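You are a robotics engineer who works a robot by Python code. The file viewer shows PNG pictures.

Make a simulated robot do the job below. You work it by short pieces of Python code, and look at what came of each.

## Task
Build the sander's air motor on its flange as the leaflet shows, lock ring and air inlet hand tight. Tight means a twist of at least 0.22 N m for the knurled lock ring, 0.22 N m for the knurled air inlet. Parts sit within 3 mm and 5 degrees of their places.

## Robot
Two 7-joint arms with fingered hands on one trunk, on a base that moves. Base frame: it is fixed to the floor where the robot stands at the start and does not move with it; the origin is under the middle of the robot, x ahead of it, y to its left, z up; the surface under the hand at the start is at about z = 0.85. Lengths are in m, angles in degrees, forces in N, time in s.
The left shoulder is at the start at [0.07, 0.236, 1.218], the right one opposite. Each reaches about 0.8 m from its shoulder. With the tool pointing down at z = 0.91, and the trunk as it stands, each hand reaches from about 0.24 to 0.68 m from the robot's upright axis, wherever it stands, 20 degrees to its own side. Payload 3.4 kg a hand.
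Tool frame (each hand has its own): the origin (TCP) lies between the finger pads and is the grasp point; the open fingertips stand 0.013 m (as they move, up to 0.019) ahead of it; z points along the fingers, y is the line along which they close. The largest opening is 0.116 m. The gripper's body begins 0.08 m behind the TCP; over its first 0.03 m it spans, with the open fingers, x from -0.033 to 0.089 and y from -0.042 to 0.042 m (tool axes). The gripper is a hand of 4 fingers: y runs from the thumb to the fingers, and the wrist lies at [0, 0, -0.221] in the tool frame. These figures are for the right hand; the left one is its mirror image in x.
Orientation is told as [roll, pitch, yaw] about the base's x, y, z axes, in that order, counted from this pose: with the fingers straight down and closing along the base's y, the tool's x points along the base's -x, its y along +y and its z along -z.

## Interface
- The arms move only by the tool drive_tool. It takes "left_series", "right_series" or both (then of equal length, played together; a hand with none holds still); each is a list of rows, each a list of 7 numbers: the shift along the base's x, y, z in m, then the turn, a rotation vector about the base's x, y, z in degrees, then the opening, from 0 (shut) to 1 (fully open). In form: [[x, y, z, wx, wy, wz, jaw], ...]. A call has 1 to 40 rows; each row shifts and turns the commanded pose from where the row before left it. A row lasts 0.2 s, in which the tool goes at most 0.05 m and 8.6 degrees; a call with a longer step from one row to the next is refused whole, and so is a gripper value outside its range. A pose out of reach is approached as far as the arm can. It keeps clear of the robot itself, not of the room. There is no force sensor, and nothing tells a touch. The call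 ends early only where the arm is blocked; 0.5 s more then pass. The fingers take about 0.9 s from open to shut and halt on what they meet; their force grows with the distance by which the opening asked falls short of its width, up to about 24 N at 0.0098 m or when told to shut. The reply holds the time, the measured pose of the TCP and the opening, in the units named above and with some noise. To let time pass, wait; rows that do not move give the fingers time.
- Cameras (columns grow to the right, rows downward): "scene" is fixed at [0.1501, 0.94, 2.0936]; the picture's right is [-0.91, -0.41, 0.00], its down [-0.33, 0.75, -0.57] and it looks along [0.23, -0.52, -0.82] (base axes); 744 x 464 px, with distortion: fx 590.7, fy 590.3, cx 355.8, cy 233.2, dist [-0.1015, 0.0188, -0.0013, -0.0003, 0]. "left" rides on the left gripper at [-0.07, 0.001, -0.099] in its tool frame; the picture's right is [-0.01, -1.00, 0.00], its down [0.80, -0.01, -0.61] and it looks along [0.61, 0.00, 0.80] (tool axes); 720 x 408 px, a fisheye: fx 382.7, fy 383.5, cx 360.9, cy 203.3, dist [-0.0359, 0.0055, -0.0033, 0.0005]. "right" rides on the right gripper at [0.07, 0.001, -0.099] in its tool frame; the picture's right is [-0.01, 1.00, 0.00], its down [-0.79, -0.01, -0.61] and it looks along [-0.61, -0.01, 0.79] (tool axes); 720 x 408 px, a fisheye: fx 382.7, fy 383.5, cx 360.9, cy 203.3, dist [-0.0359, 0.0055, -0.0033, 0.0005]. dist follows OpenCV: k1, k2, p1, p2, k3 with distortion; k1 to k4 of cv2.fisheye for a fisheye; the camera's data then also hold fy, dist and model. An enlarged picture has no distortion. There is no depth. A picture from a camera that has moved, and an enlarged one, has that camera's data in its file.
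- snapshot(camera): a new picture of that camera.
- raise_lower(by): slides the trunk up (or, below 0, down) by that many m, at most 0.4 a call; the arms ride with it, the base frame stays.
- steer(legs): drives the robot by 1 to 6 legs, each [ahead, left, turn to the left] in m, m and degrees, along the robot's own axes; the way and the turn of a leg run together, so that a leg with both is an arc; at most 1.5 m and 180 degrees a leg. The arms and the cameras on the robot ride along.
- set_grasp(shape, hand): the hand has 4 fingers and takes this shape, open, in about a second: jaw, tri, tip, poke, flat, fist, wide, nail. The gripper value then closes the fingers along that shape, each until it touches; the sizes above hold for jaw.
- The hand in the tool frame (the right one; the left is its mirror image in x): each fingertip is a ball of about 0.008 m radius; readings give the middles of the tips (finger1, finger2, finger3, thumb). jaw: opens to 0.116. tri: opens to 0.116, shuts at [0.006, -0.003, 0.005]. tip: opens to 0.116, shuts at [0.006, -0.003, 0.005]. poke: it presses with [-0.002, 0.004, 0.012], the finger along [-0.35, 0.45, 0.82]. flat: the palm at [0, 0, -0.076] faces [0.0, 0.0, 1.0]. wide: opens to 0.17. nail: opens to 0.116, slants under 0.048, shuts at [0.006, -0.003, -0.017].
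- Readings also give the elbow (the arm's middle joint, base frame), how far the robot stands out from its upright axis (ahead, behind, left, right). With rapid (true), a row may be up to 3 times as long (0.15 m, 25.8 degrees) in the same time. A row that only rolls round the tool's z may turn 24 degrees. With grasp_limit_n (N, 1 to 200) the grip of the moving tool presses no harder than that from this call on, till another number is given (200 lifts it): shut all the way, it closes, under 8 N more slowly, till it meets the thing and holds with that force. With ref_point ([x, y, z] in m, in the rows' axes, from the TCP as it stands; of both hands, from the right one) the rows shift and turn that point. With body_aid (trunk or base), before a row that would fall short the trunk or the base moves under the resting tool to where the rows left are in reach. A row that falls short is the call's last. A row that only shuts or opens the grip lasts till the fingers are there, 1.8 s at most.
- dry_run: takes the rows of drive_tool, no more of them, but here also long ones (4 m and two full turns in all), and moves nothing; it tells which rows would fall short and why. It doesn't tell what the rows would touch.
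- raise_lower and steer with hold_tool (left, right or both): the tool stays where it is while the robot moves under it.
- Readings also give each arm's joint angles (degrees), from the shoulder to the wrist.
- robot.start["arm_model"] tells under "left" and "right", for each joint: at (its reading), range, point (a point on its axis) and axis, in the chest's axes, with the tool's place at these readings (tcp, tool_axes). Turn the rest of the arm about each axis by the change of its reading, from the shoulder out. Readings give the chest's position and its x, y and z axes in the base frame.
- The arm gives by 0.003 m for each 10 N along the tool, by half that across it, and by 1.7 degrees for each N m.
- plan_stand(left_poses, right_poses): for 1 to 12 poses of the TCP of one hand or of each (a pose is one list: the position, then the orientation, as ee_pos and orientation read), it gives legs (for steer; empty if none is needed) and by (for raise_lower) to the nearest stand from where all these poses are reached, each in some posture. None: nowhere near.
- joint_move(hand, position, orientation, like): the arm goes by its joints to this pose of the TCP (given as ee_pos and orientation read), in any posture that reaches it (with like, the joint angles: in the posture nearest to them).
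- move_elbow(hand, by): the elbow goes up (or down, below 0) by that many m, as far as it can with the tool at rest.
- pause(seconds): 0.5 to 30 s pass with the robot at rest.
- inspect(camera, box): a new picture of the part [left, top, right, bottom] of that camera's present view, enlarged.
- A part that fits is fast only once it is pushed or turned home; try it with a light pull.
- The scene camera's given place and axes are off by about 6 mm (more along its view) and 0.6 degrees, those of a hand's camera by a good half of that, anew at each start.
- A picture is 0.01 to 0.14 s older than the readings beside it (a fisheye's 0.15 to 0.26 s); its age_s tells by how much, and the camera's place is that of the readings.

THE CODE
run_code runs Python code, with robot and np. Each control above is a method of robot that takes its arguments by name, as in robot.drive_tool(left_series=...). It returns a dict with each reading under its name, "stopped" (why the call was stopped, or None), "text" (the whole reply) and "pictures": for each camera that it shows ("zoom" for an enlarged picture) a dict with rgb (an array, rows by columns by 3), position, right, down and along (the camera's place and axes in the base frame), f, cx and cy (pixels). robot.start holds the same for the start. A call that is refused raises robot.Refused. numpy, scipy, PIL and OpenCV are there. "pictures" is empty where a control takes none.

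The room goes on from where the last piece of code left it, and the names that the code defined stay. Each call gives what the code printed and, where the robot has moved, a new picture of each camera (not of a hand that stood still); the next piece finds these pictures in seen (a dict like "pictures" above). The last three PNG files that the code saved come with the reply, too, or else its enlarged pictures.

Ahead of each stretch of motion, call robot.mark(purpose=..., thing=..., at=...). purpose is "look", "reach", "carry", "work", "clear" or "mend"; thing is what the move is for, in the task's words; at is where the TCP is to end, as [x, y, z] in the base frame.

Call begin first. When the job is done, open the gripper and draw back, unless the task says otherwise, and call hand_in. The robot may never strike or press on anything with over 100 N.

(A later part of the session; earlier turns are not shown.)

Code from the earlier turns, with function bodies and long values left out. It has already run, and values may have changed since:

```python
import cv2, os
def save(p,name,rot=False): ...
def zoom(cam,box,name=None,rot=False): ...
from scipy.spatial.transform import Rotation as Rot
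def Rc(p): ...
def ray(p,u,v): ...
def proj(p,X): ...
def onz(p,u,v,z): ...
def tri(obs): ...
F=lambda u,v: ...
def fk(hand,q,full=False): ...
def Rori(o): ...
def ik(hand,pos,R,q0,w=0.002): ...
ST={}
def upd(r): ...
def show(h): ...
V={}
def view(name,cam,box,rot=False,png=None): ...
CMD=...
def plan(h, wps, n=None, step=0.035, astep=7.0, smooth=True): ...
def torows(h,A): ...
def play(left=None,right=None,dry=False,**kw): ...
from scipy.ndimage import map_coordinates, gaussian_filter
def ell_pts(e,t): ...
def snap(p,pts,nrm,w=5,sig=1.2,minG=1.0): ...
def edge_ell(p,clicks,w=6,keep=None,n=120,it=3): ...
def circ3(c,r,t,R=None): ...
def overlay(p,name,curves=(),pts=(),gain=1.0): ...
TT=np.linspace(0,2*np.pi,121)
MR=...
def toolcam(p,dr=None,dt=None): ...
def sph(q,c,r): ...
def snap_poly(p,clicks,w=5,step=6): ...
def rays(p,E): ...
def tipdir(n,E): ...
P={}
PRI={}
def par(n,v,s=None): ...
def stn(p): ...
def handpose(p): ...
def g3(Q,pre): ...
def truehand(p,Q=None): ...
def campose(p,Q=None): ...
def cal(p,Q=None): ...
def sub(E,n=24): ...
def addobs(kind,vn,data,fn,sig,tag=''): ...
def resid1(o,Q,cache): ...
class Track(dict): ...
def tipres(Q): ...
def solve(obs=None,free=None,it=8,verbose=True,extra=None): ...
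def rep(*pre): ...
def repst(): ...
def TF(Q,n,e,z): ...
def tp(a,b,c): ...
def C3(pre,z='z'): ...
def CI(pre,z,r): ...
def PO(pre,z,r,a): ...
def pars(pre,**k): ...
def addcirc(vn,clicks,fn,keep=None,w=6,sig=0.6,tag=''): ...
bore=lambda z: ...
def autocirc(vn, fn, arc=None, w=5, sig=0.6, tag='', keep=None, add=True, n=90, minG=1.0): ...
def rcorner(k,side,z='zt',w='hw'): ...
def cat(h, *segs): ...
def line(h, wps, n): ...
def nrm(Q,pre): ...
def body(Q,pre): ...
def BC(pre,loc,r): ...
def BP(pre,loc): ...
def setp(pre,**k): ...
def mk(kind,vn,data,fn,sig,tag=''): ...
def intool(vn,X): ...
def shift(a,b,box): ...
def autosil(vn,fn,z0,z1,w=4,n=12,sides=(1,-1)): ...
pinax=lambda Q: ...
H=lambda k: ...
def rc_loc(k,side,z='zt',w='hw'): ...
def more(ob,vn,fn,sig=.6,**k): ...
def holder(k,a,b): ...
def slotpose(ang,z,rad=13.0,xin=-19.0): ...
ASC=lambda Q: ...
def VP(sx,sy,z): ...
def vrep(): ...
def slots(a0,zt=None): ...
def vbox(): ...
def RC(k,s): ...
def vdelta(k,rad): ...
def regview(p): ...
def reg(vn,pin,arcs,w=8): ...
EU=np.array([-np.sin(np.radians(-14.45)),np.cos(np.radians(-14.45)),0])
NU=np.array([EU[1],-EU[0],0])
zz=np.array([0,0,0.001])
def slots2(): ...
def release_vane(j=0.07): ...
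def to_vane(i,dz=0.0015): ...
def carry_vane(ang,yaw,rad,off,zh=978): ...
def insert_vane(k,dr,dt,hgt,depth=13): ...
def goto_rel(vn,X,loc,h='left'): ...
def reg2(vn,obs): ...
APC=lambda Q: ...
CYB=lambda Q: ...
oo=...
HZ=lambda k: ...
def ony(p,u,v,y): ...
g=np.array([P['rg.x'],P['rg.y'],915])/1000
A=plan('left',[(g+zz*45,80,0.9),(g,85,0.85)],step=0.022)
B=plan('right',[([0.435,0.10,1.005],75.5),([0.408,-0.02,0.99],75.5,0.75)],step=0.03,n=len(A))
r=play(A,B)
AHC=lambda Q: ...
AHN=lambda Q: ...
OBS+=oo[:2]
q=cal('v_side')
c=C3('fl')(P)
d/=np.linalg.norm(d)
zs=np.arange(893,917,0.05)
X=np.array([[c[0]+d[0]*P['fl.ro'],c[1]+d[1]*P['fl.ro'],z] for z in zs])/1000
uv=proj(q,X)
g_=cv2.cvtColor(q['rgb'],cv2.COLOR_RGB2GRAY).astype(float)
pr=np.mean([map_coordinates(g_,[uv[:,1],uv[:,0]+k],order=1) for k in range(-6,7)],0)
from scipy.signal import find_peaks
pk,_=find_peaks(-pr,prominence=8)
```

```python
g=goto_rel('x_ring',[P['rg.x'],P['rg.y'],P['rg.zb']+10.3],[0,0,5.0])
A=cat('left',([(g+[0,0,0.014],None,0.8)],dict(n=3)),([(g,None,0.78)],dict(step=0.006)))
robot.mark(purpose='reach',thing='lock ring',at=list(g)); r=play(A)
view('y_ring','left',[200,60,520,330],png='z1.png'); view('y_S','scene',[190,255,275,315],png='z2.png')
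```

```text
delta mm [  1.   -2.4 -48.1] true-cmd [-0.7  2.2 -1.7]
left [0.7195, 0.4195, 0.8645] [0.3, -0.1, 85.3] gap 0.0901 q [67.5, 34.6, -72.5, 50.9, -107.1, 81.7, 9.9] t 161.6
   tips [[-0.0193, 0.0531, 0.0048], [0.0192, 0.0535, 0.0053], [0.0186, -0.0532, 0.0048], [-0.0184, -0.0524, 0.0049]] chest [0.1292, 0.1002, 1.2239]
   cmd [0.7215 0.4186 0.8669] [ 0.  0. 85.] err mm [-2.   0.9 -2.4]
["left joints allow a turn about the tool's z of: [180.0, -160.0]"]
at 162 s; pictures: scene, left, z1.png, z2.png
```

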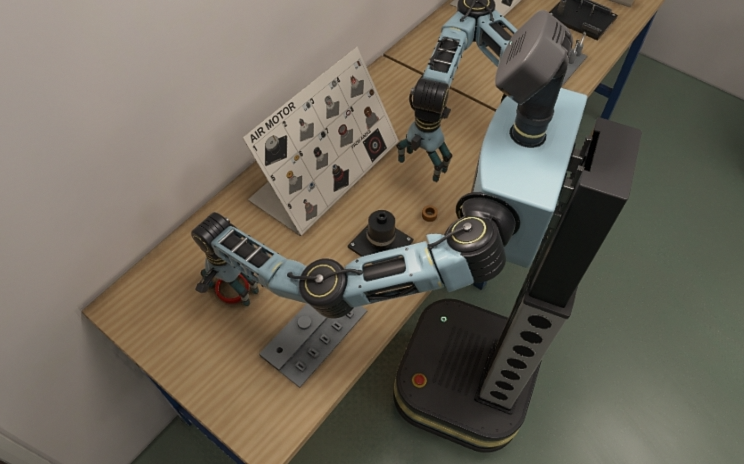

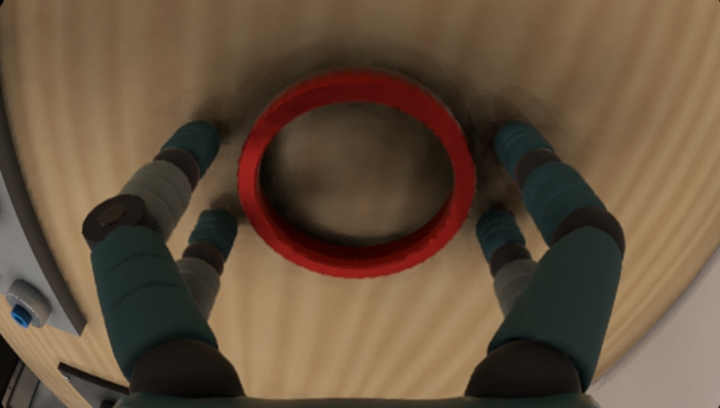

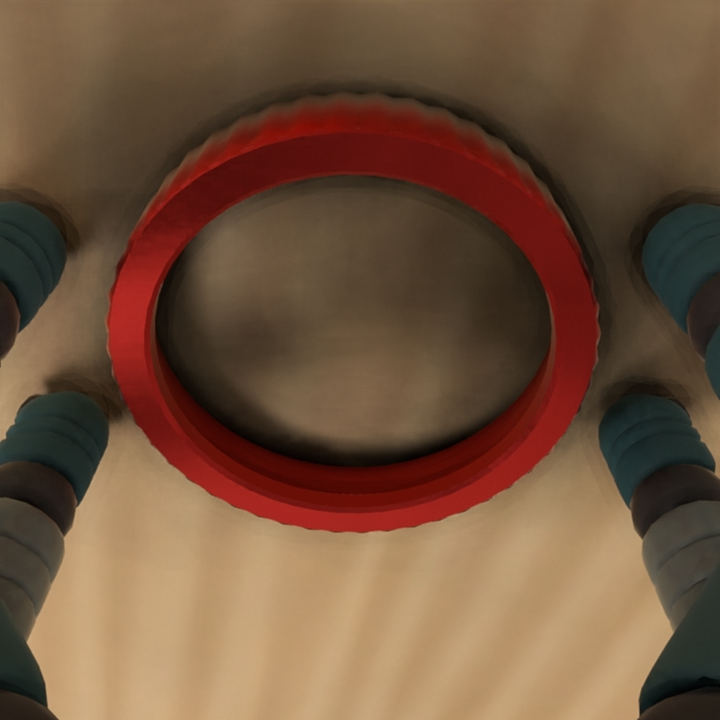

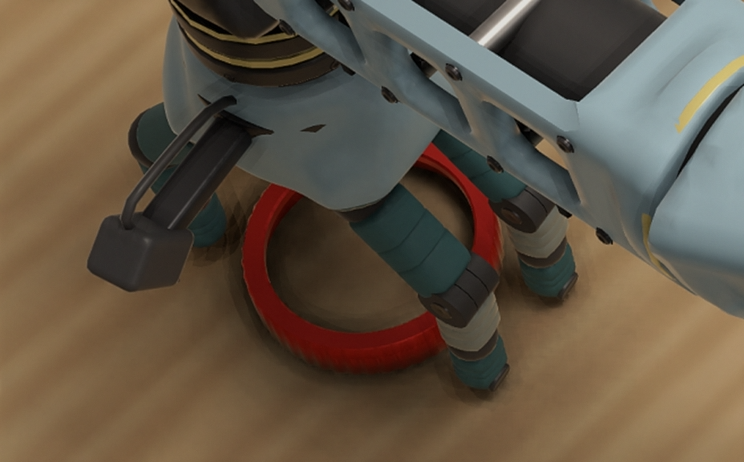

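```python
RGF=lambda vn:[mk('circ',vn,sub(snap_poly(V[vn],[(110,300),(112,360),(150,440),(240,507),(355,532),(470,507),(560,440),(596,360),(597,300)],w=5),40),BC('hg',(0,0,0),'rg.r'),1.5,'rg'),
   mk('circ',vn,sub(snap_poly(V[vn],[(170,265),(215,215),(280,185),(355,175),(430,186),(495,217),(538,265)],w=5)),BC('hg',(0,0,-0.6),33.2),1,'rgl')]
setp('hg',x=720.8,y=420.9,z=865,nx=0,ny=0,a=0); PRI['hg.a']=(0,1); PRI['hg.nx']=(0,0.2); PRI['hg.ny']=(0,0.2)
solve(RGF('y_ring'),['hg.']); c=intool('y_ring',body(P,'hg')[0]); print('ring top in tool',c)
r=play(plan('left',[(None,None,0)]),grasp_limit_n=12)
view('z_ring0','left',[200,60,520,330],png='z1.png')
p0=CMD['left']['p'].copy()
T=np.array([443.6,157.7,974])/1000-np.array([-0.3,1.5,-1.5])/1000
robot.mark(purpose='carry',thing='lock ring',at=list(T))
r=play(plan('left',[(p0+zz*10,)],step=0.004))
view('z_ring','left',[200,60,520,330],png='z2.png'); s=shift('z_ring0','z_ring',(230,440,480,550)); print(s)
A=cat('left',([(p0+zz*90-NU*0.02,92),([0.56,0.32,1.005],125),(T+zz*30+EU*0.03,157),(T+zz*30,160)],dict(step=0.028,astep=7)),([(T,)],dict(step=0.012)))
play(A,dry=True)
```

```text
rms/sig 0.47 bad: []
ring top in tool [-0.0426  0.3637 -0.0437]
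left [0.72, 0.4196, 0.8648] [0.3, -0.1, 85.3] gap 0.0641 q [67.5, 34.5, -72.5, 50.7, -107.1, 81.7, 9.8] t 163.3
   tips [[-0.0187, 0.042, 0.0048], [0.0187, 0.041, 0.0043], [0.019, -0.0403, 0.0046], [-0.0199, -0.0394, 0.0039]] chest [0.1292, 0.1002, 1.2239]
   cmd [0.7215 0.4186 0.8669] [ 0.  0. 85.] err mm [-1.5  1.  -2.1]
["left joints allow a turn about the tool's z of: [180.0, -160.0]"]
left [0.7213, 0.4198, 0.8749] [0.2, -0.1, 85.2] gap 0.0638 q [68.2, 35.3, -72.3, 52.1, -106.9, 82.8, 10.4] t 164.3
   tips [[-0.0187, 0.042, 0.0048], [0.0187, 0.041, 0.0043], [0.0196, -0.0392, 0.0045], [-0.0199, -0.0394, 0.0039]] chest [0.1293, 0.1002, 1.2239]
   cmd [0.7215 0.4186 0.8769] [ 0.  0. 85.] err mm [-0.2  1.2 -2. ]
["left joints allow a turn about the tool's z of: [180.0, -160.0]"]
(array([-4.18, 18.43], dtype=float32), 0.838)
every row is in reach
at 164 s; pictures: scene, left, z1.png, z2.png
```

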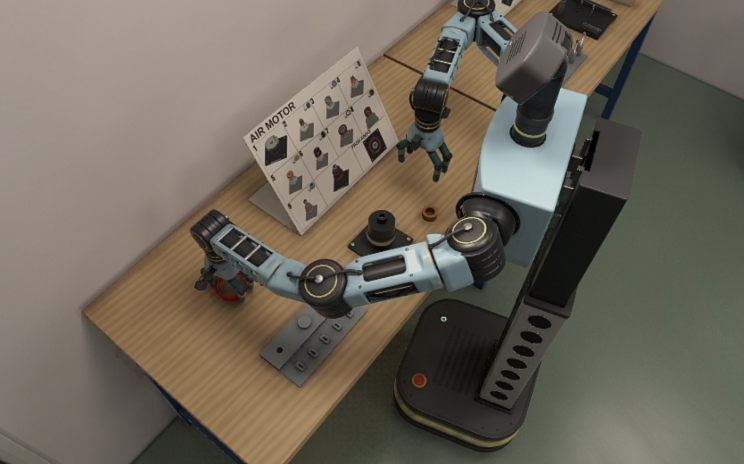

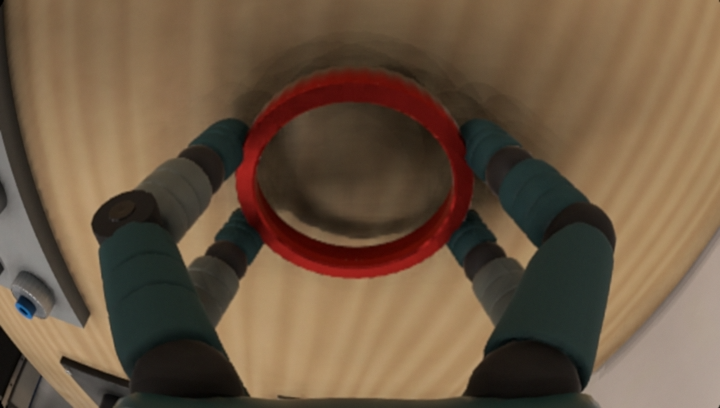

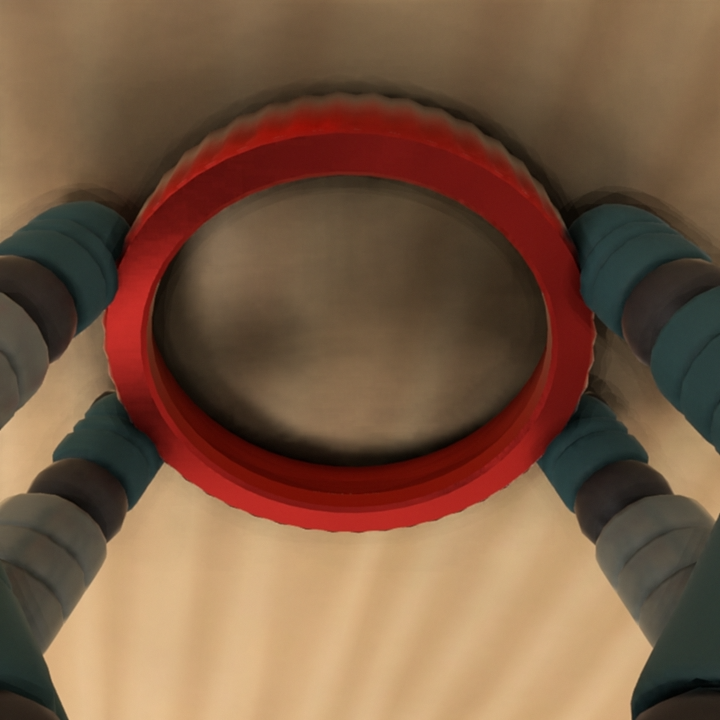

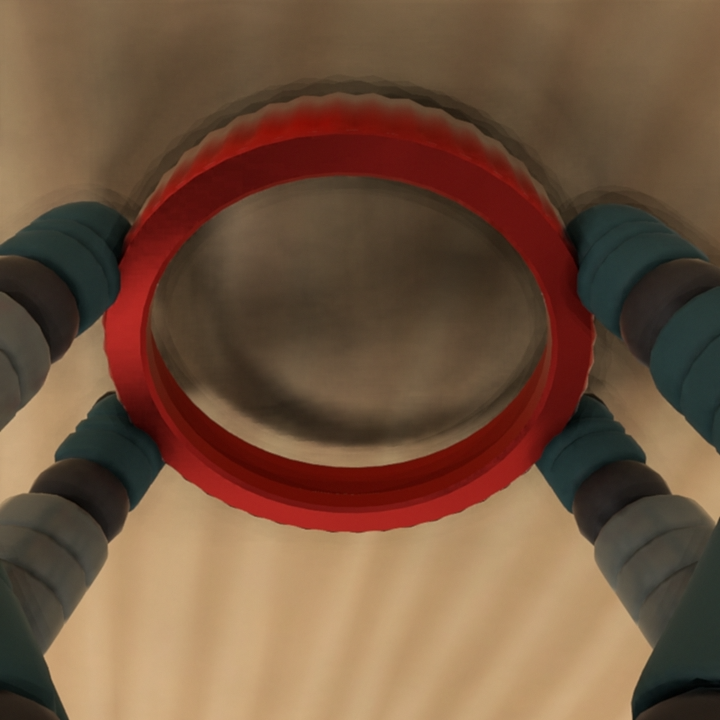

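```python
r=play(A)
view('A2_ring','left',[200,30,520,330],png='z1.png'); view('A2_side','right',[310,265,445,400],png='z2.png'); view('A2_S','scene',[340,185,425,250],png='z3.png')
```

```text
left [0.4428, 0.1563, 0.9742] [0.1, 0.1, 160.4] gap 0.0637 q [71.3, 32.4, -79.6, 128.4, -102.5, 99.7, 164.0] t 169.3
   tips [[-0.0195, 0.0406, 0.0052], [0.0187, 0.041, 0.0043], [0.0196, -0.0392, 0.0045], [-0.0188, -0.0392, 0.004]] chest [0.1286, 0.0983, 1.2246]
   cmd [0.4439 0.1562 0.9755] [  0.   0. 160.] err mm [-1.1  0.1 -1.3]
["left joints allow a turn about the tool's z of: [330.0, -10.0]"]
at 169 s; pictures: scene, left, z1.png, z2.png, z3.png
```

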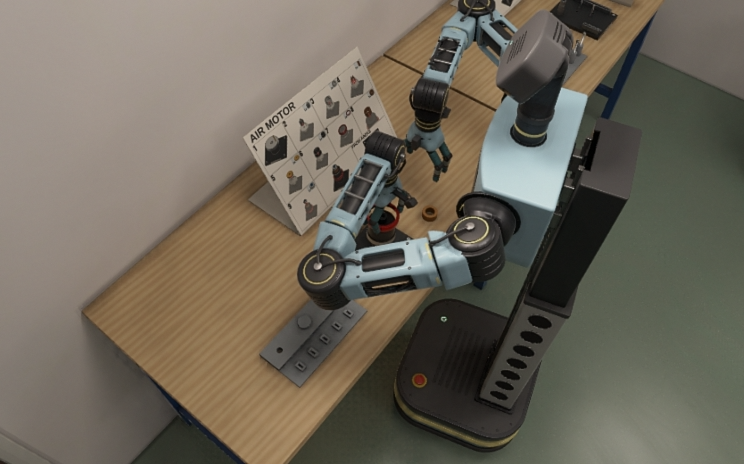

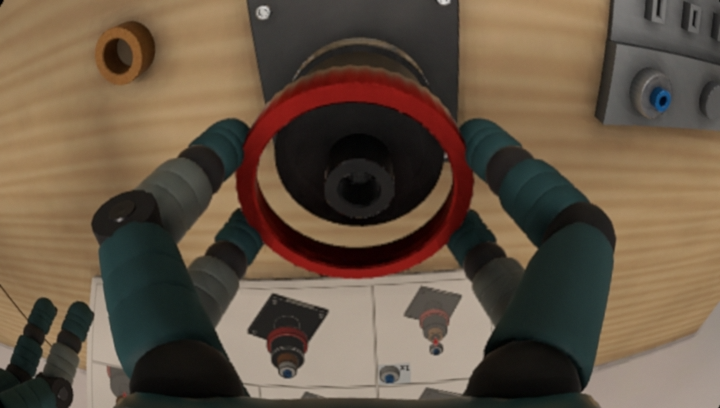

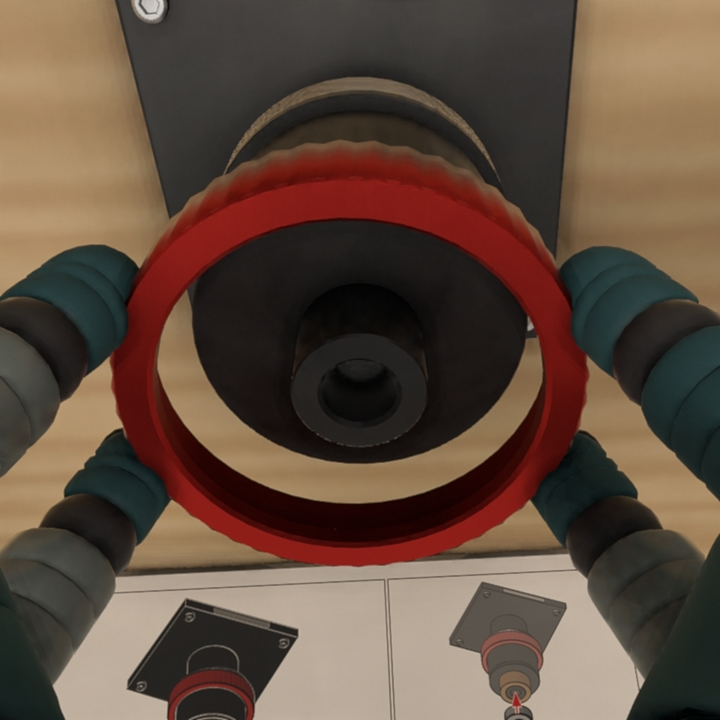

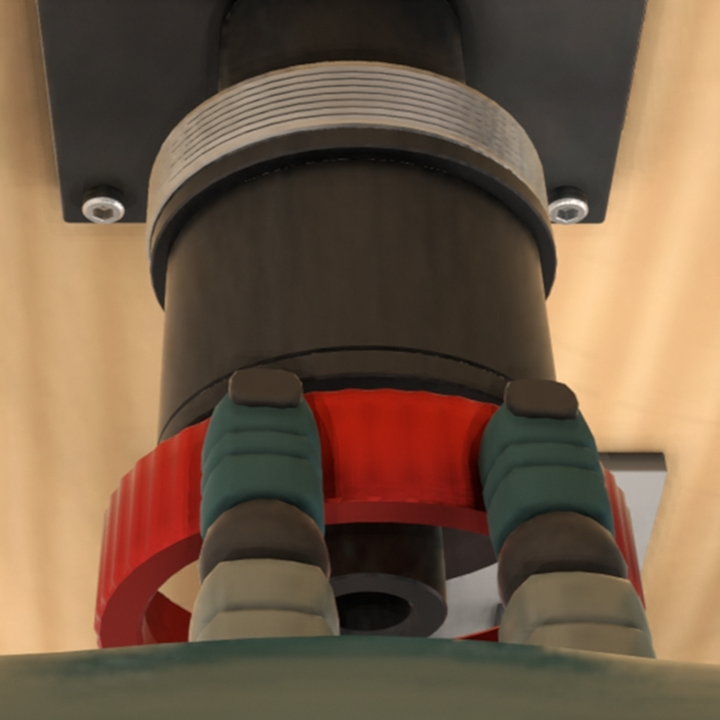

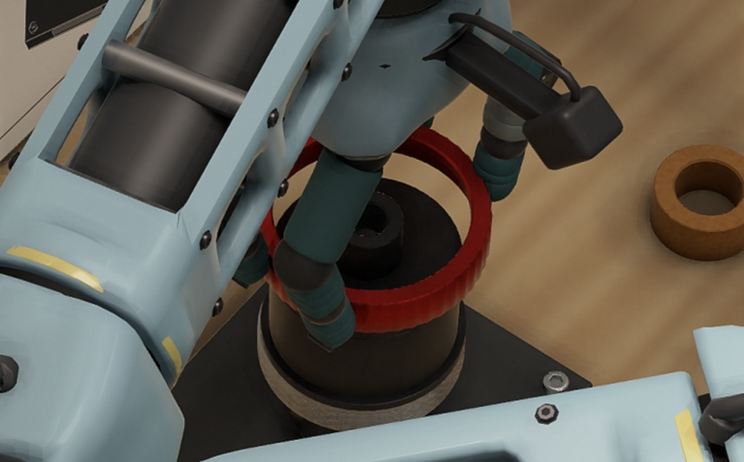

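```python
def loose(vn):
    regview(V[vn]); s=stn(V[vn])
    for k in 'xy': PRI[f'{s}.t{k}']=(0,2.0)
    PRI[f'{s}.rz']=(0,0.15)
loose('A2_ring'); loose('A2_side')
FLB=lambda Q:(np.array([Q['fl.x'],Q['fl.y'],Q['fl.zb']]),Q['fl.ro'])
oo=[mk('circ','A2_ring',sub(snap_poly(V['A2_ring'],[(193,310),(205,372),(265,437),(360,462),(455,437),(515,372),(527,310)],w=4),30),AHC,.7,'ah'),
    mk('circ','A2_ring',sub(snap_poly(V['A2_ring'],[(240,145),(290,95),(360,77),(435,95),(485,148)],w=3)),FLB,1.5,'flb'),
    mk('circ','A2_side',sub(snap_poly(V['A2_side'],[(165,145),(230,85),(345,61),(455,85),(527,150)],w=3)),FLB,1.5,'flb')]
# screws as fixed marks for the side camera
pars('s1',x=500,y=200,z=864); pars('s2',x=400,y=220,z=864)
for vn,a,b in [('x_side',(87,217),(574,219)),('n_side',(9,121),(610,121)),('F_side',(82,193),(580,190)),('L_cyl',(48,462),(577,509))]:
    addobs('pt',vn,a,C3('s1'),1.2,'s1'); addobs('pt',vn,b,C3('s2'),1.2,'s2')
addobs('pt','S_fl',(191,259),C3('s1'),1,'s1'); addobs('pt','S_fl',(402,397),C3('s2'),1,'s2')
oo+=[mk('pt','A2_side',(103,208),C3('s1'),1.2,'s1'),mk('pt','A2_side',(568,209),C3('s2'),1.2,'s2')]
OBS+=oo
setp('hg',x=444,y=157,z=974,nx=0,ny=0); PRI['hg.nx']=(0,0.5); PRI['hg.ny']=(0,0.5)
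ob=[mk('circ','A2_ring',sub(np.r_[snap_poly(V['A2_ring'],[(175,502),(250,546),(350,566),(450,546),(525,502)],w=4),snap_poly(V['A2_ring'],[(112,360),(114,392),(124,425)],w=4),snap_poly(V['A2_ring'],[(587,362),(586,392),(578,422)],w=4)],40),BC('hg',(0,0,0),'rg.r'),1.5,'rg'),
   mk('circ','A2_ring',sub(snap_poly(V['A2_ring'],[(160,345),(180,298),(230,253),(290,227),(350,219),(420,229),(480,260),(522,305),(540,350)],w=4)),BC('hg',(0,0,-0.6),33.2),1,'rgl'),
   mk('circ','A2_side',sub(np.r_[snap_poly(V['A2_side'],[(112,495),(150,450),(205,420)],w=4),snap_poly(V['A2_side'],[(310,393),(390,389),(495,405)],w=4)],30),BC('hg',(0,0,-15),'rg.r'),1.5,'rgb')]
solve(OBS+ob); rep('hg','ah','fl','s1','s2'); c,R=body(P,'hg'); print(c-C3('ah')(P),c-C3('fl')(P),intool('A2_ring',c),'true-cmd',(truehand(V['A2_ring'])[0]-CMD['left']['p'])*1000)
cv=[circ3((c+R[:,2]*z)/1000,r/1000,TT,R) for z,r in ((0,39.9),(-15,39.9),(-0.6,33.2))]+[circ3(C3('ah')(P)/1000,0.0324,TT)]
overlay(cal('A2_ring'),'z1.png',cv,gain=1.3); overlay(cal('A2_side'),'z2.png',cv,gain=1.3)
```

```text
rms/sig 0.74 bad: ["s_tray:('n2', 'e2', 'zU'):2.8", "r_tray:('n1', 'e2', 'zT'):3.4", 'B_rot:rb:1.8', 'O_w:as:1.2', 'p_pl:as:2.2', 'x_ring:rgl:1.8', 'x_side:ah:1.3', 'A2_side:flb:2.7', 'A2_side:s2:1.9']
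hg.x=443.19(0.25)  hg.y=156.29(0.25)  hg.z=975.71(0.35)  hg.nx=-0.64(0.15)  hg.ny=0.12(0.17)  hg.a=0.00(1.00)
ah.x=443.63(0.23)  ah.y=157.78(0.24)  ah.z=952.84(0.34)
fl.x=444.35(0.22)  fl.y=157.42(0.23)  fl.z=909.64(0.31)  fl.r=35.30(0.04)  fl.rh=7.03(0.02)  fl.pr=23.97(0.10)  fl.pa=-104.89(0.11)  fl.zp=946.28(0.31)  fl.rp=1.94(0.02)  fl.zb=896.05(0.36)  fl.ro=35.72(0.10)
s1.x=505.36(0.28)  s1.y=193.13(0.33)  s1.z=862.55(0.38)
s2.x=408.29(0.26)  s2.y=218.64(0.35)  s2.z=862.61(0.38)
[-0.4373 -1.4943 22.8702] [-1.1642 -1.1319 66.0655] [-0.0702  1.0227 -0.1335] true-cmd [-0.3015  1.0262  0.0711]
at 169 s; pictures: z1.png, z2.png
```

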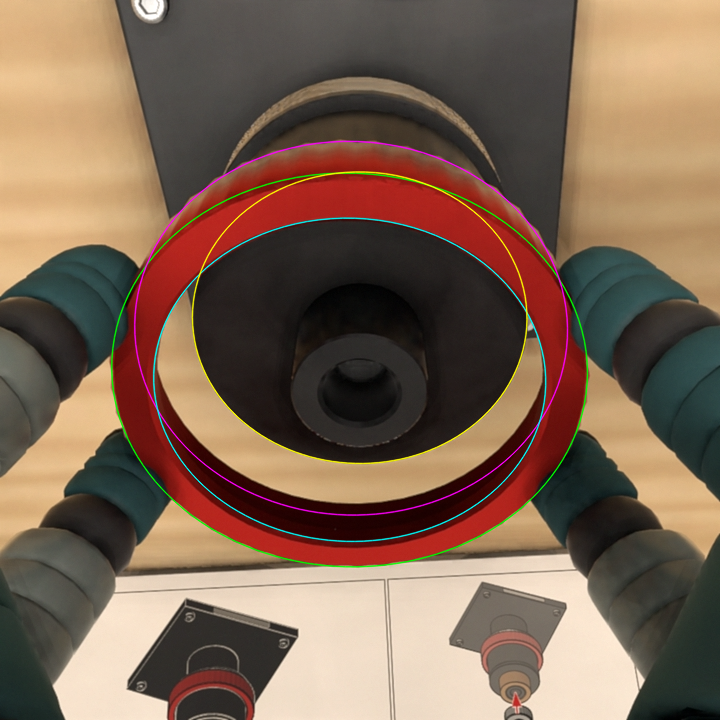

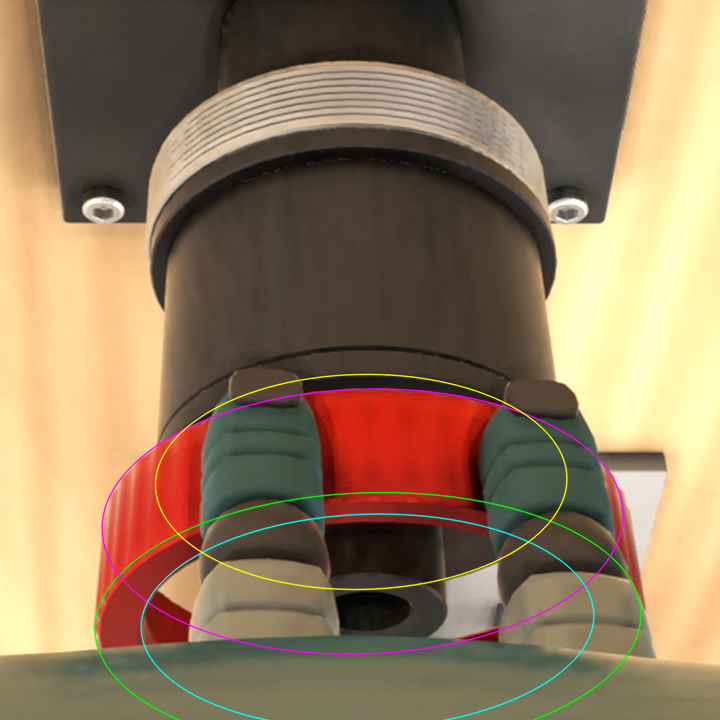

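```python
def redmask(vn):
    a=V[vn]['rgb'].astype(float); return np.clip((a[...,0]-a[...,1])/(a[...,0]+a[...,1]+10)-0.25,0,0.2).astype(np.float32)
def rshift(a,b,box):
    x0,y0,x1,y1=box; W=np.eye(2,3,dtype=np.float32); cc,W=cv2.findTransformECC(redmask(a)[y0:y1,x0:x1],redmask(b)[y0:y1,x0:x1],W,cv2.MOTION_TRANSLATION,(3,100,1e-6),None,5); return W[:,2].round(2),round(cc,3)
p0=CMD['left']['p']+np.array([0.6,1.45,0])/1000
robot.mark(purpose='carry',thing='lock ring',at=list(p0-zz*51))
A=cat('left',([(p0-zz*4,)],dict(n=1)),([(p0-zz*27,)],dict(step=0.005)))
r=play(A)
view('B2_ring','left',[200,30,520,330],png='z1.png'); s=rshift('A2_ring','B2_ring',(170,520,530,600)); print(s)
if np.abs(s[0]).max()<4:
    p1=p0+np.array([0.45,-0.25,0])/1000
    A=cat('left',([(p1-zz*44,)],dict(step=0.008)),([(p1-zz*50,)],dict(step=0.003)))
    r=play(A)
    view('C2_ring','left',[200,30,520,330],png='z1.png'); s=rshift('A2_ring','C2_ring',(170,520,530,600)); print(s)
    view('C2_side','right',[310,250,445,385],png='z2.png'); view('C2_S','scene',[340,195,425,260],png='z3.png')
```

```text
left [0.4433, 0.1584, 0.9472] [0.1, 0.1, 160.4] gap 0.0637 q [68.8, 33.2, -82.6, 127.8, -106.8, 97.1, 162.8] t 171.0
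   tips [[-0.0195, 0.0406, 0.0052], [0.0187, 0.041, 0.0043], [0.0196, -0.0392, 0.0045], [-0.0188, -0.0392, 0.004]] chest [0.1287, 0.0984, 1.2246]
   cmd [0.4445 0.1576 0.9485] [  0.   0. 160.] err mm [-1.2  0.8 -1.3]
["left joints allow a turn about the tool's z of: [330.0, -10.0]"]
(array([-0.01,  2.33], dtype=float32), 0.595)
left [0.4435, 0.158, 0.9242] [0.1, -0.2, 160.3] gap 0.0637 q [66.7, 33.3, -85.0, 126.3, -110.4, 94.9, 161.7] t 172.8
   tips [[-0.0195, 0.0406, 0.0052], [0.0187, 0.041, 0.0043], [0.0196, -0.0392, 0.0045], [-0.0188, -0.0392, 0.004]] chest [0.1286, 0.0984, 1.2246]
   cmd [0.445  0.1574 0.9255] [  0.   0. 160.] err mm [-1.5  0.6 -1.3]
["left joints allow a turn about the tool's z of: [330.0, -10.0]"]
Traceback (most recent call last):
  File "code95", line 15, in <module>
    view('C2_ring','left',[200,30,520,330],png='z1.png'); s=rshift('A2_ring','C2_ring',(170,520,530,600)); print(s)
                                                            ~~~~~~^^^^^^^^^^^^^^^^^^^^^^^^^^^^^^^^^^^^^^^
  File "code95", line 5, in rshift
    x0,y0,x1,y1=box; W=np.eye(2,3,dtype=np.float32); cc,W=cv2.findTransformECC(redmask(a)[y0:y1,x0:x1],redmask(b)[y0:y1,x0:x1],W,cv2.MOTION_TRANSLATION,(3,100,1e-6),None,5); return W[:,2].round(2),round(cc,3)
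                                                          ~~~~~~~~~~~~~~~~~~~~^^^^^^^^^^^^^^^^^^^^^^^^^^^^^^^^^^^^^^^^^^^^^^^^^^^^^^^^^^^^^^^^^^^^^^^^^^^^^^^^^^^^^^^^^^^^^^
cv2.error: OpenCV(4.12.0) /io/opencv/modules/video/src/ecc.cpp:574: error: (-7:Iterations do not converge) NaN encountered. in function 'findTransformECC'
at 173 s; pictures: scene, left, z1.png
```

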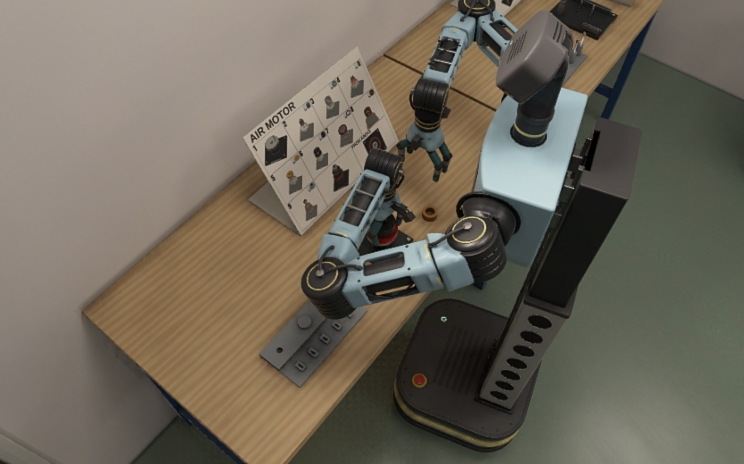

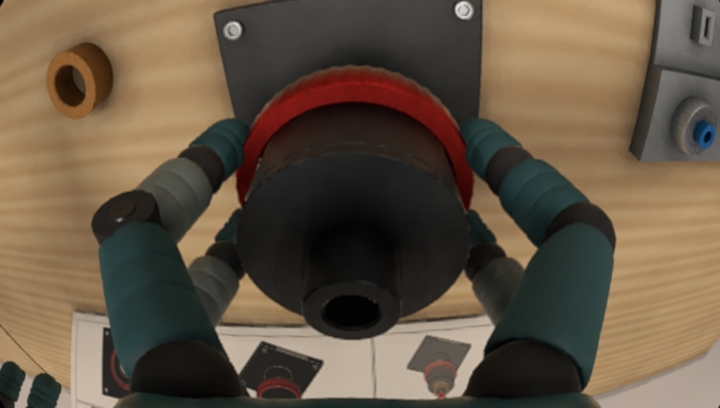

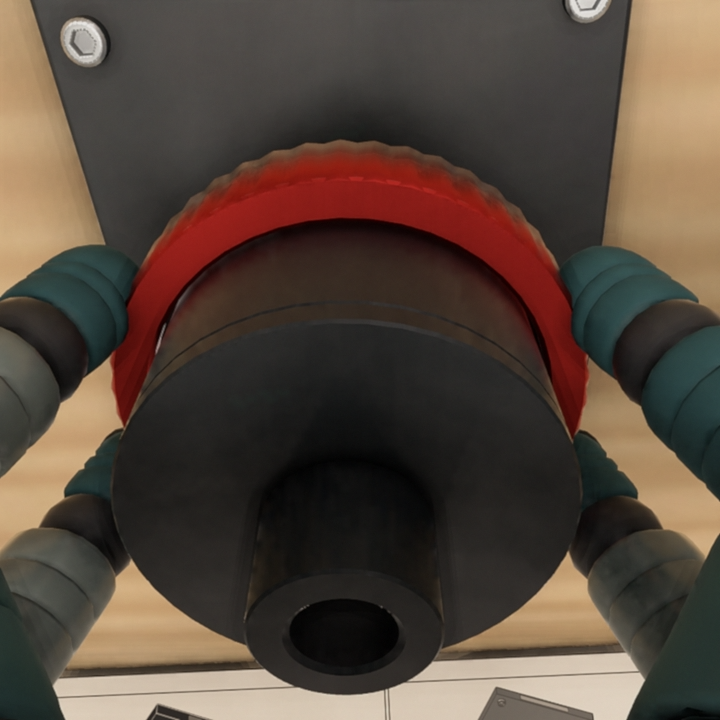

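```python
print(rshift('A2_ring','C2_ring',(200,165,500,270)))
view('C2_side','right',[310,250,445,385],png='z2.png'); view('C2_S','scene',[340,195,425,260],png='z3.png')
view('C2_z','right',[345,268,405,318],png='z1.png')
```

```text
(array([-4.24,  3.08], dtype=float32), 0.952)
at 173 s; pictures: z2.png, z3.png, z1.png
```

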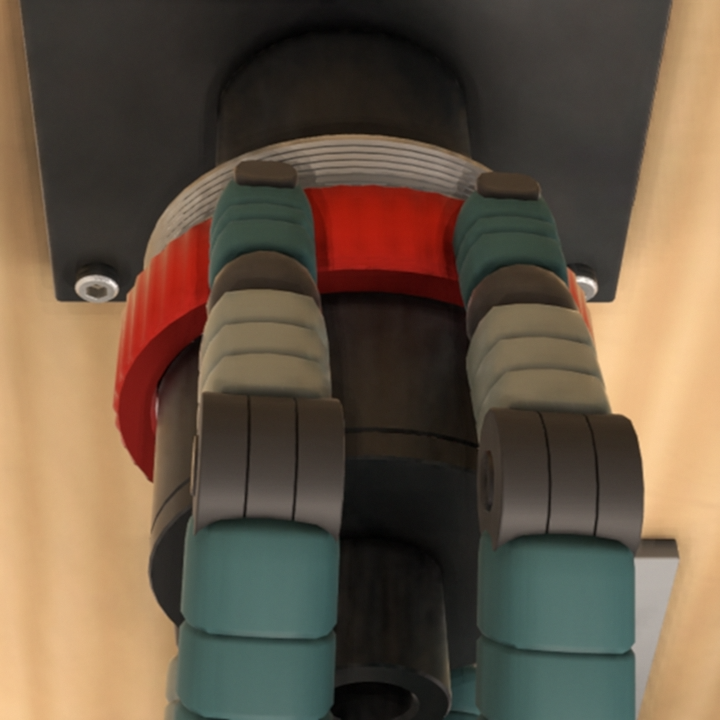

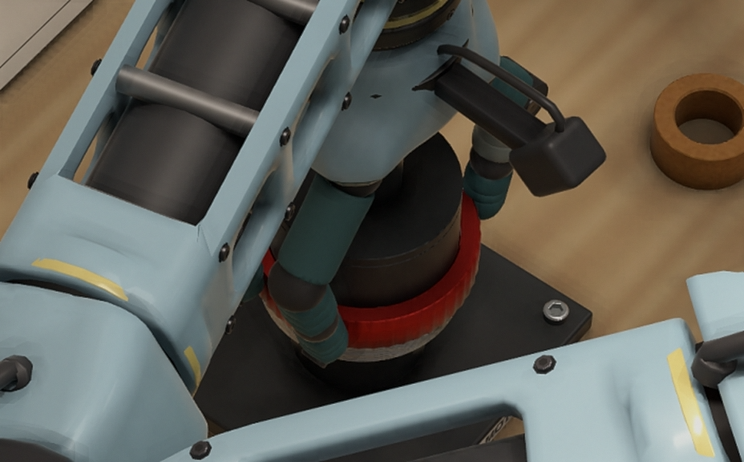

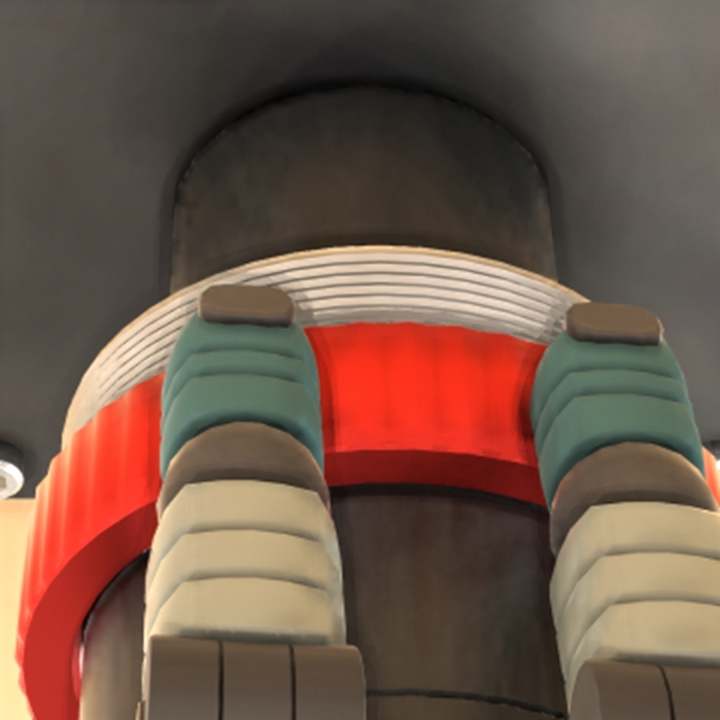

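```python
SB=[325,255,430,335]
cnt=[0]
def sidereg(vn):
    loose(vn); s=stn(V[vn]); ref=stn(V['A2_side'])
    # start from the registered pose of the resting right hand
    t0,R0=truehand(V['A2_side']); t1,R1=handpose(V[vn])
    for k,x in zip('xyz',(t0-t1)*1000): P[f'{s}.t{k}']=x; PRI[f'{s}.t{k}']=(x,0.5)
    for k,x in zip('xyz',np.degrees(Rot.from_matrix(R0@R1.T).as_rotvec())): P[f'{s}.r{k}']=x; PRI[f'{s}.r{k}']=(x,0.01)
def ringz(png=None,guess=None):
    cnt[0]+=1; vn='side%d'%cnt[0]; p=view(vn,'right',SB); sidereg(vn)
    # the column under the flange and the base plate's far edge are fixed marks
    E=autocirc(vn,FLB,arc=(-150,-60),w=5,add=False,minG=8)
    q=cal(vn); a=p['rgb'].astype(float); red=gaussian_filter(((a[...,0]-a[...,1])/(a[...,0]+a[...,1]+10)),1.0)
    pts=[]
    for x in range(180,560,6):
        col=red[:,x]; idx=np.where(col>0.33)[0]
        if len(idx)<25: continue
        i=idx[0]
        if (col[i:i+25]>0.3).all() and a[max(i-8,0),x,1]<=a[max(i-8,0),x,0]+3: pts.append((x,i-1+(0.33-col[i-1])/(col[i]-col[i-1])))
    pts=np.array(pts); c=C3('fl')(P); t=q['position']*1000; D=rays(q,pts)@Rc(q).T
    # intersect with the ring's outer cylinder (near side)
    o=t[:2]-c[:2]; A_=(D[:,:2]**2).sum(1); B_=2*D[:,:2]@o; C_=o@o-39.9**2; s=(-B_-np.sqrt(B_**2-4*A_*C_))/(2*A_); z=t[2]+s*D[:,2]
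    e=resid1(mk('circ',vn,E,FLB,1),P,{}) if len(E)>3 else np.array([np.nan])
    print('ring bottom z %.2f (spread %.2f, n %d)  flange edge resid px %.2f'%(np.median(z),np.percentile(z,75)-np.percentile(z,25),len(z),np.median(e)))
    if png: overlay(q,png,[circ3([c[0]/1e3,c[1]/1e3,np.median(z)/1e3],0.0399,TT)],[pts,E])
    return np.median(z)
def yawread(h='left'):
    p=robot.snapshot(camera=h)['pictures'][h]; R=Rc(p)@MR[h].T; e=Rot.from_matrix(R@Rori(CMD[h]['o']).T).as_rotvec()
    print('orientation - command (deg)',np.degrees(e).round(2)); return np.degrees(e)[2]
ringz('z1.png'); yawread()
robot.mark(purpose='work',thing='lock ring',at=list(CMD['left']['p']-zz*3))
r=play(plan('left',[(CMD['left']['p']-zz*3,)],n=2))
ringz('z2.png'); yawread(); view('D2_ring','left',[200,30,520,330],png='z3.png'); print(rshift('C2_ring','D2_ring',(200,165,500,270)))
```

```text
ring bottom z 910.13 (spread 0.14, n 34)  flange edge resid px -0.62
orientation - command (deg) [-0.13  0.1   0.21]
left [0.4437, 0.159, 0.9226] [0.1, -0.1, 160.2] gap 0.0635 q [66.5, 33.4, -85.2, 126.3, -110.7, 94.6, 161.5] t 173.3
   tips [[-0.0195, 0.0406, 0.0052], [0.0187, 0.041, 0.0043], [0.0196, -0.0397, 0.005], [-0.0188, -0.0392, 0.004]] chest [0.129, 0.0984, 1.2246]
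   cmd [0.445  0.1574 0.9225] [  0.   0. 160.] err mm [-1.3  1.6  0.1]
["left joints allow a turn about the tool's z of: [340.0, -10.0]"]
ring bottom z 909.09 (spread 0.15, n 35)  flange edge resid px -1.05
orientation - command (deg) [-0.14  0.01  0.31]
(array([1.74, 0.77], dtype=float32), 0.971)
at 173 s; pictures: scene, z1.png, z2.png, z3.png
```

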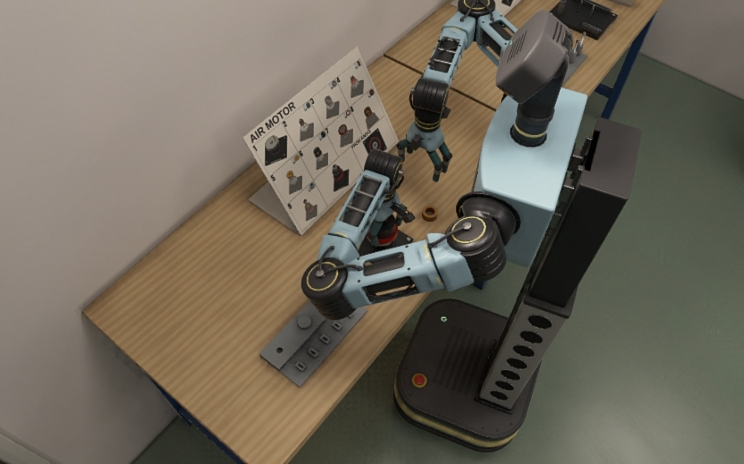

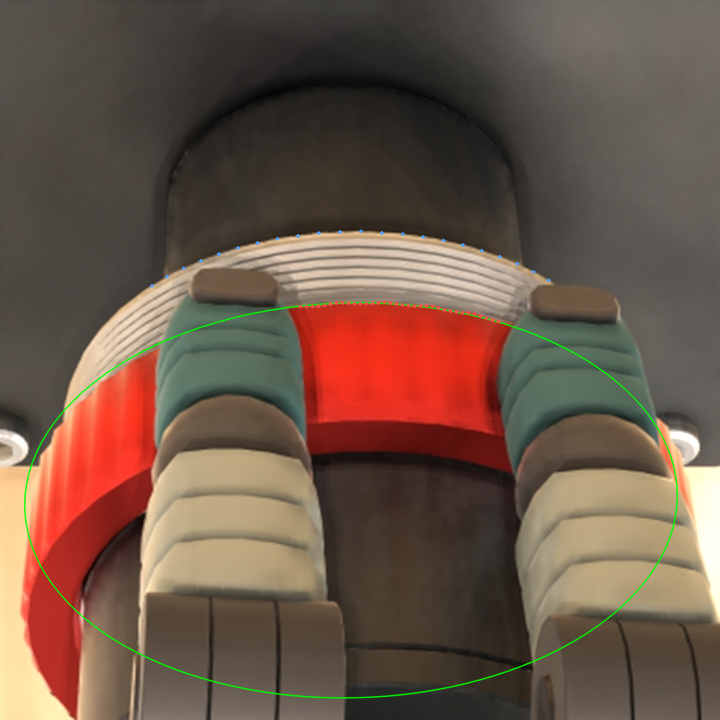

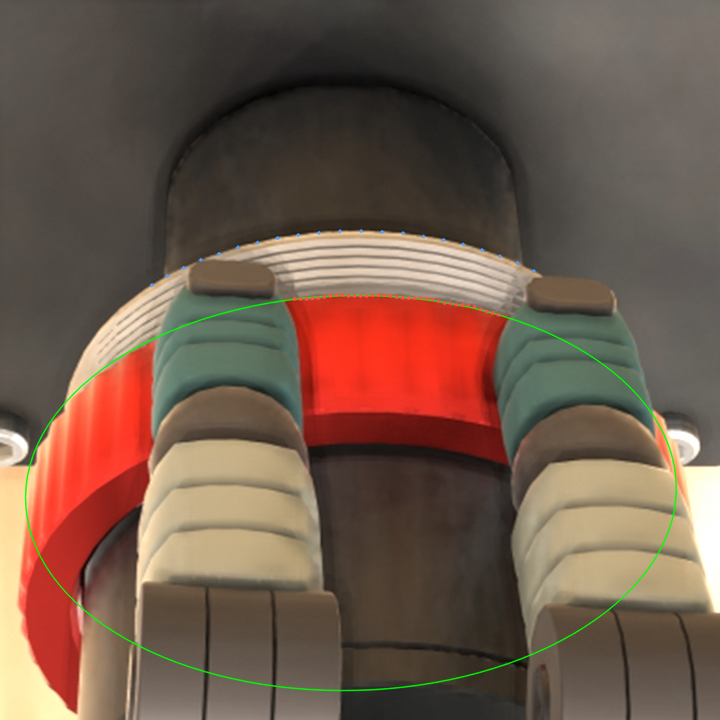

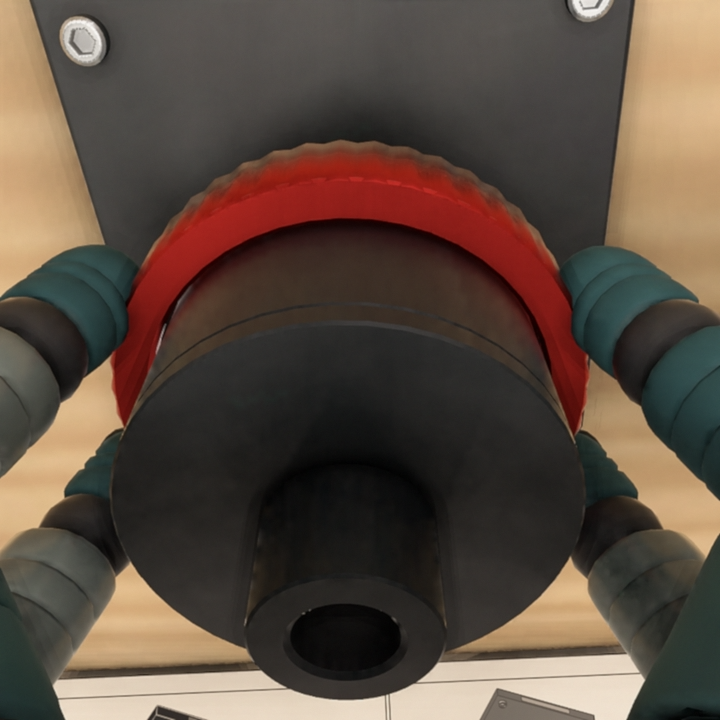

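```python
def stroke(h,y1,off=(0,0),pitch=1.5,da=16,j=None,extra=0.0):
    c=CMD[h]; y0=c['o'][2]; n=int(np.ceil(abs(y1-y0)/da))+1
    w=np.ones(n); w[0]=0.5; w[-1]=0.5; ys=y0+(y1-y0)*np.cumsum(w)/w.sum()
    o=np.array([off[0],off[1],0])/1000; C=c['p']+Rori(c['o'])@o
    return np.array([np.r_[C-Rori([0,0,y])@o+zz*(pitch*(y-y0)/360-extra*(y-y0)/(y1-y0)),0,0,y,c['j'] if j is None else j] for y in ys])
A=stroke('left',-160,(0,1.0))
robot.mark(purpose='work',thing='lock ring',at=list(A[-1,:3]))
try: r=play(A)
except robot.Refused as e:
    print('refused',e); A=stroke('left',-160,(0,1.0),da=8.4); r=play(A)
ringz('z2.png'); yawread(); view('E2_ring','left',[200,30,520,330],png='z3.png'); print(rshift('D2_ring','E2_ring',(200,165,500,270)))
```

```text
left [0.4431, 0.1583, 0.9207] [0.2, 0.0, -159.7] gap 0.0633 q [89.6, 31.3, -106.7, 126.1, -100.6, 76.4, -153.5] t 178.0
   tips [[-0.0193, 0.0416, 0.0044], [0.0191, 0.0408, 0.0043], [0.0194, -0.04, 0.0045], [-0.0195, -0.0405, 0.004]] chest [0.1281, 0.1005, 1.2278]
   cmd [0.4443 0.1574 0.9212] [   0.    0. -160.] err mm [-1.2  0.9 -0.5]
["left joints allow a turn about the tool's z of: [20.0, -330.0]"]
ring bottom z 906.43 (spread 0.18, n 38)  flange edge resid px -2.02
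orientation - command (deg) [-0.07 -0.11  0.18]
(array([-0.54,  0.3 ], dtype=float32), 0.968)
at 178 s; pictures: scene, left, z2.png, z3.png
```

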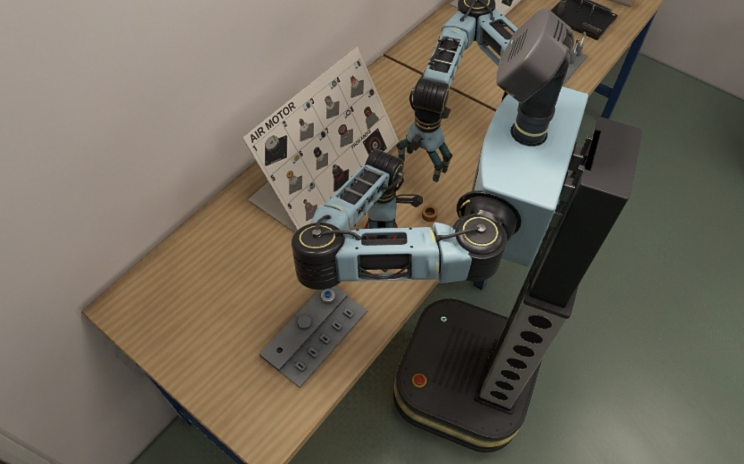

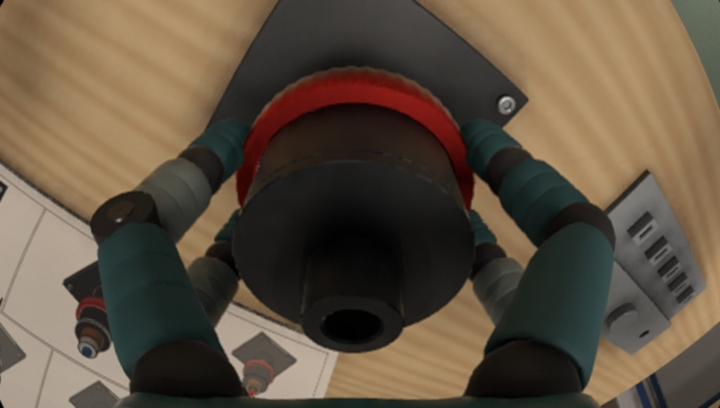

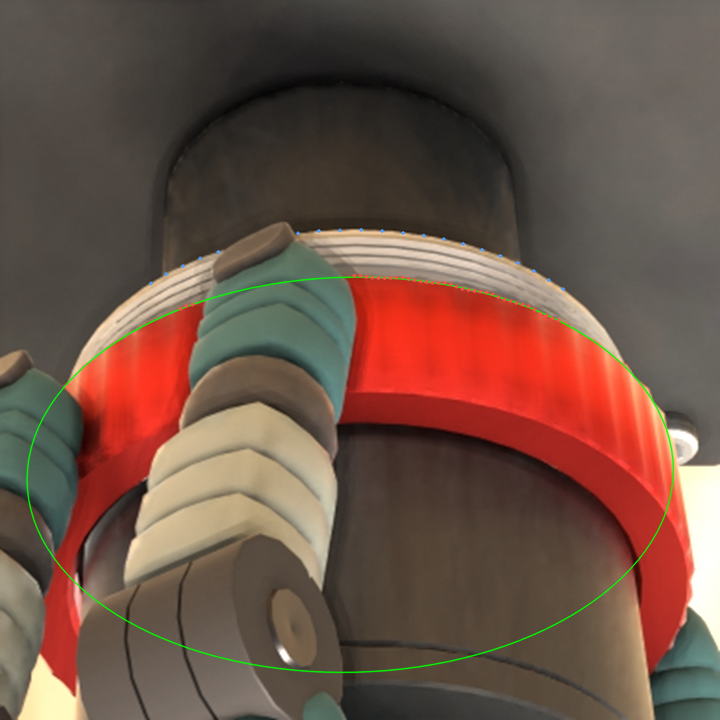

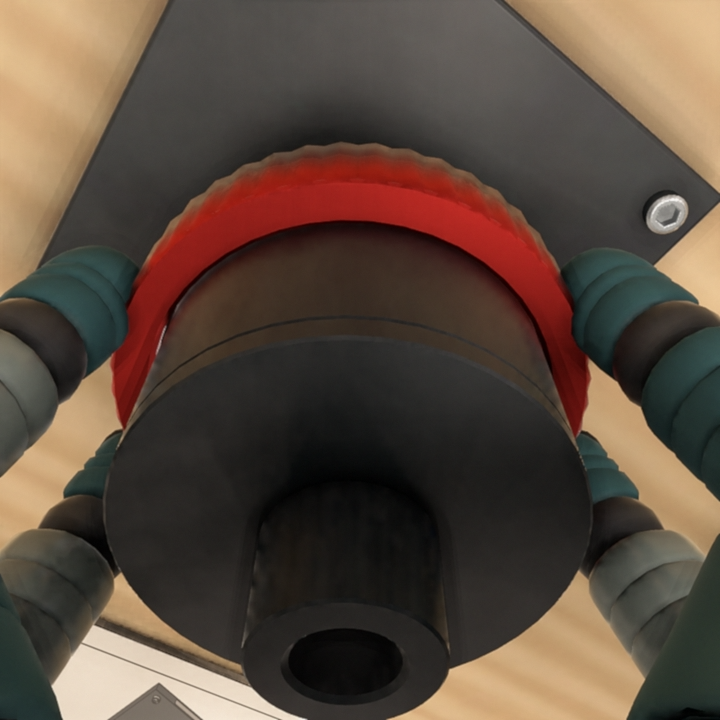

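```python
def unwind(h,y1,j,off=(0,0),dz=0.0,da=22):
    c=CMD[h]; first=np.r_[c['p'],c['o'],j]
    A=stroke(h,y1,off,pitch=0,da=da,j=j,extra=-dz)
    return np.r_[[first,first],A]
robot.mark(purpose='work',thing='lock ring',at=list(CMD['left']['p']))
r=play(unwind('left',162,0.72,(0,1.0)))
ringz('z2.png'); yawread(); view('F2_ring','left',[200,30,520,330],png='z3.png'); print(rshift('E2_ring','F2_ring',(200,165,500,270)))
```

```text
left [0.4436, 0.1594, 0.9202] [0.2, -0.2, 162.5] gap 0.084 q [67.3, 33.6, -86.0, 126.3, -110.3, 93.8, 163.8] t 182.9
   tips [[-0.019, 0.0502, 0.0051], [0.0184, 0.0496, 0.0051], [0.0191, -0.0499, 0.0049], [-0.0187, -0.0501, 0.0044]] chest [0.129, 0.0988, 1.2228]
   cmd [0.4449 0.1574 0.9212] [  0.   0. 162.] err mm [-1.3  2.  -1. ]
["left joints allow a turn about the tool's z of: [340.0, -10.0]"]
ring bottom z 906.85 (spread 0.19, n 34)  flange edge resid px 0.55
orientation - command (deg) [-0.2   0.06  0.39]
(array([2.12, 3.77], dtype=float32), 0.974)
at 183 s; pictures: scene, left, z2.png, z3.png
```

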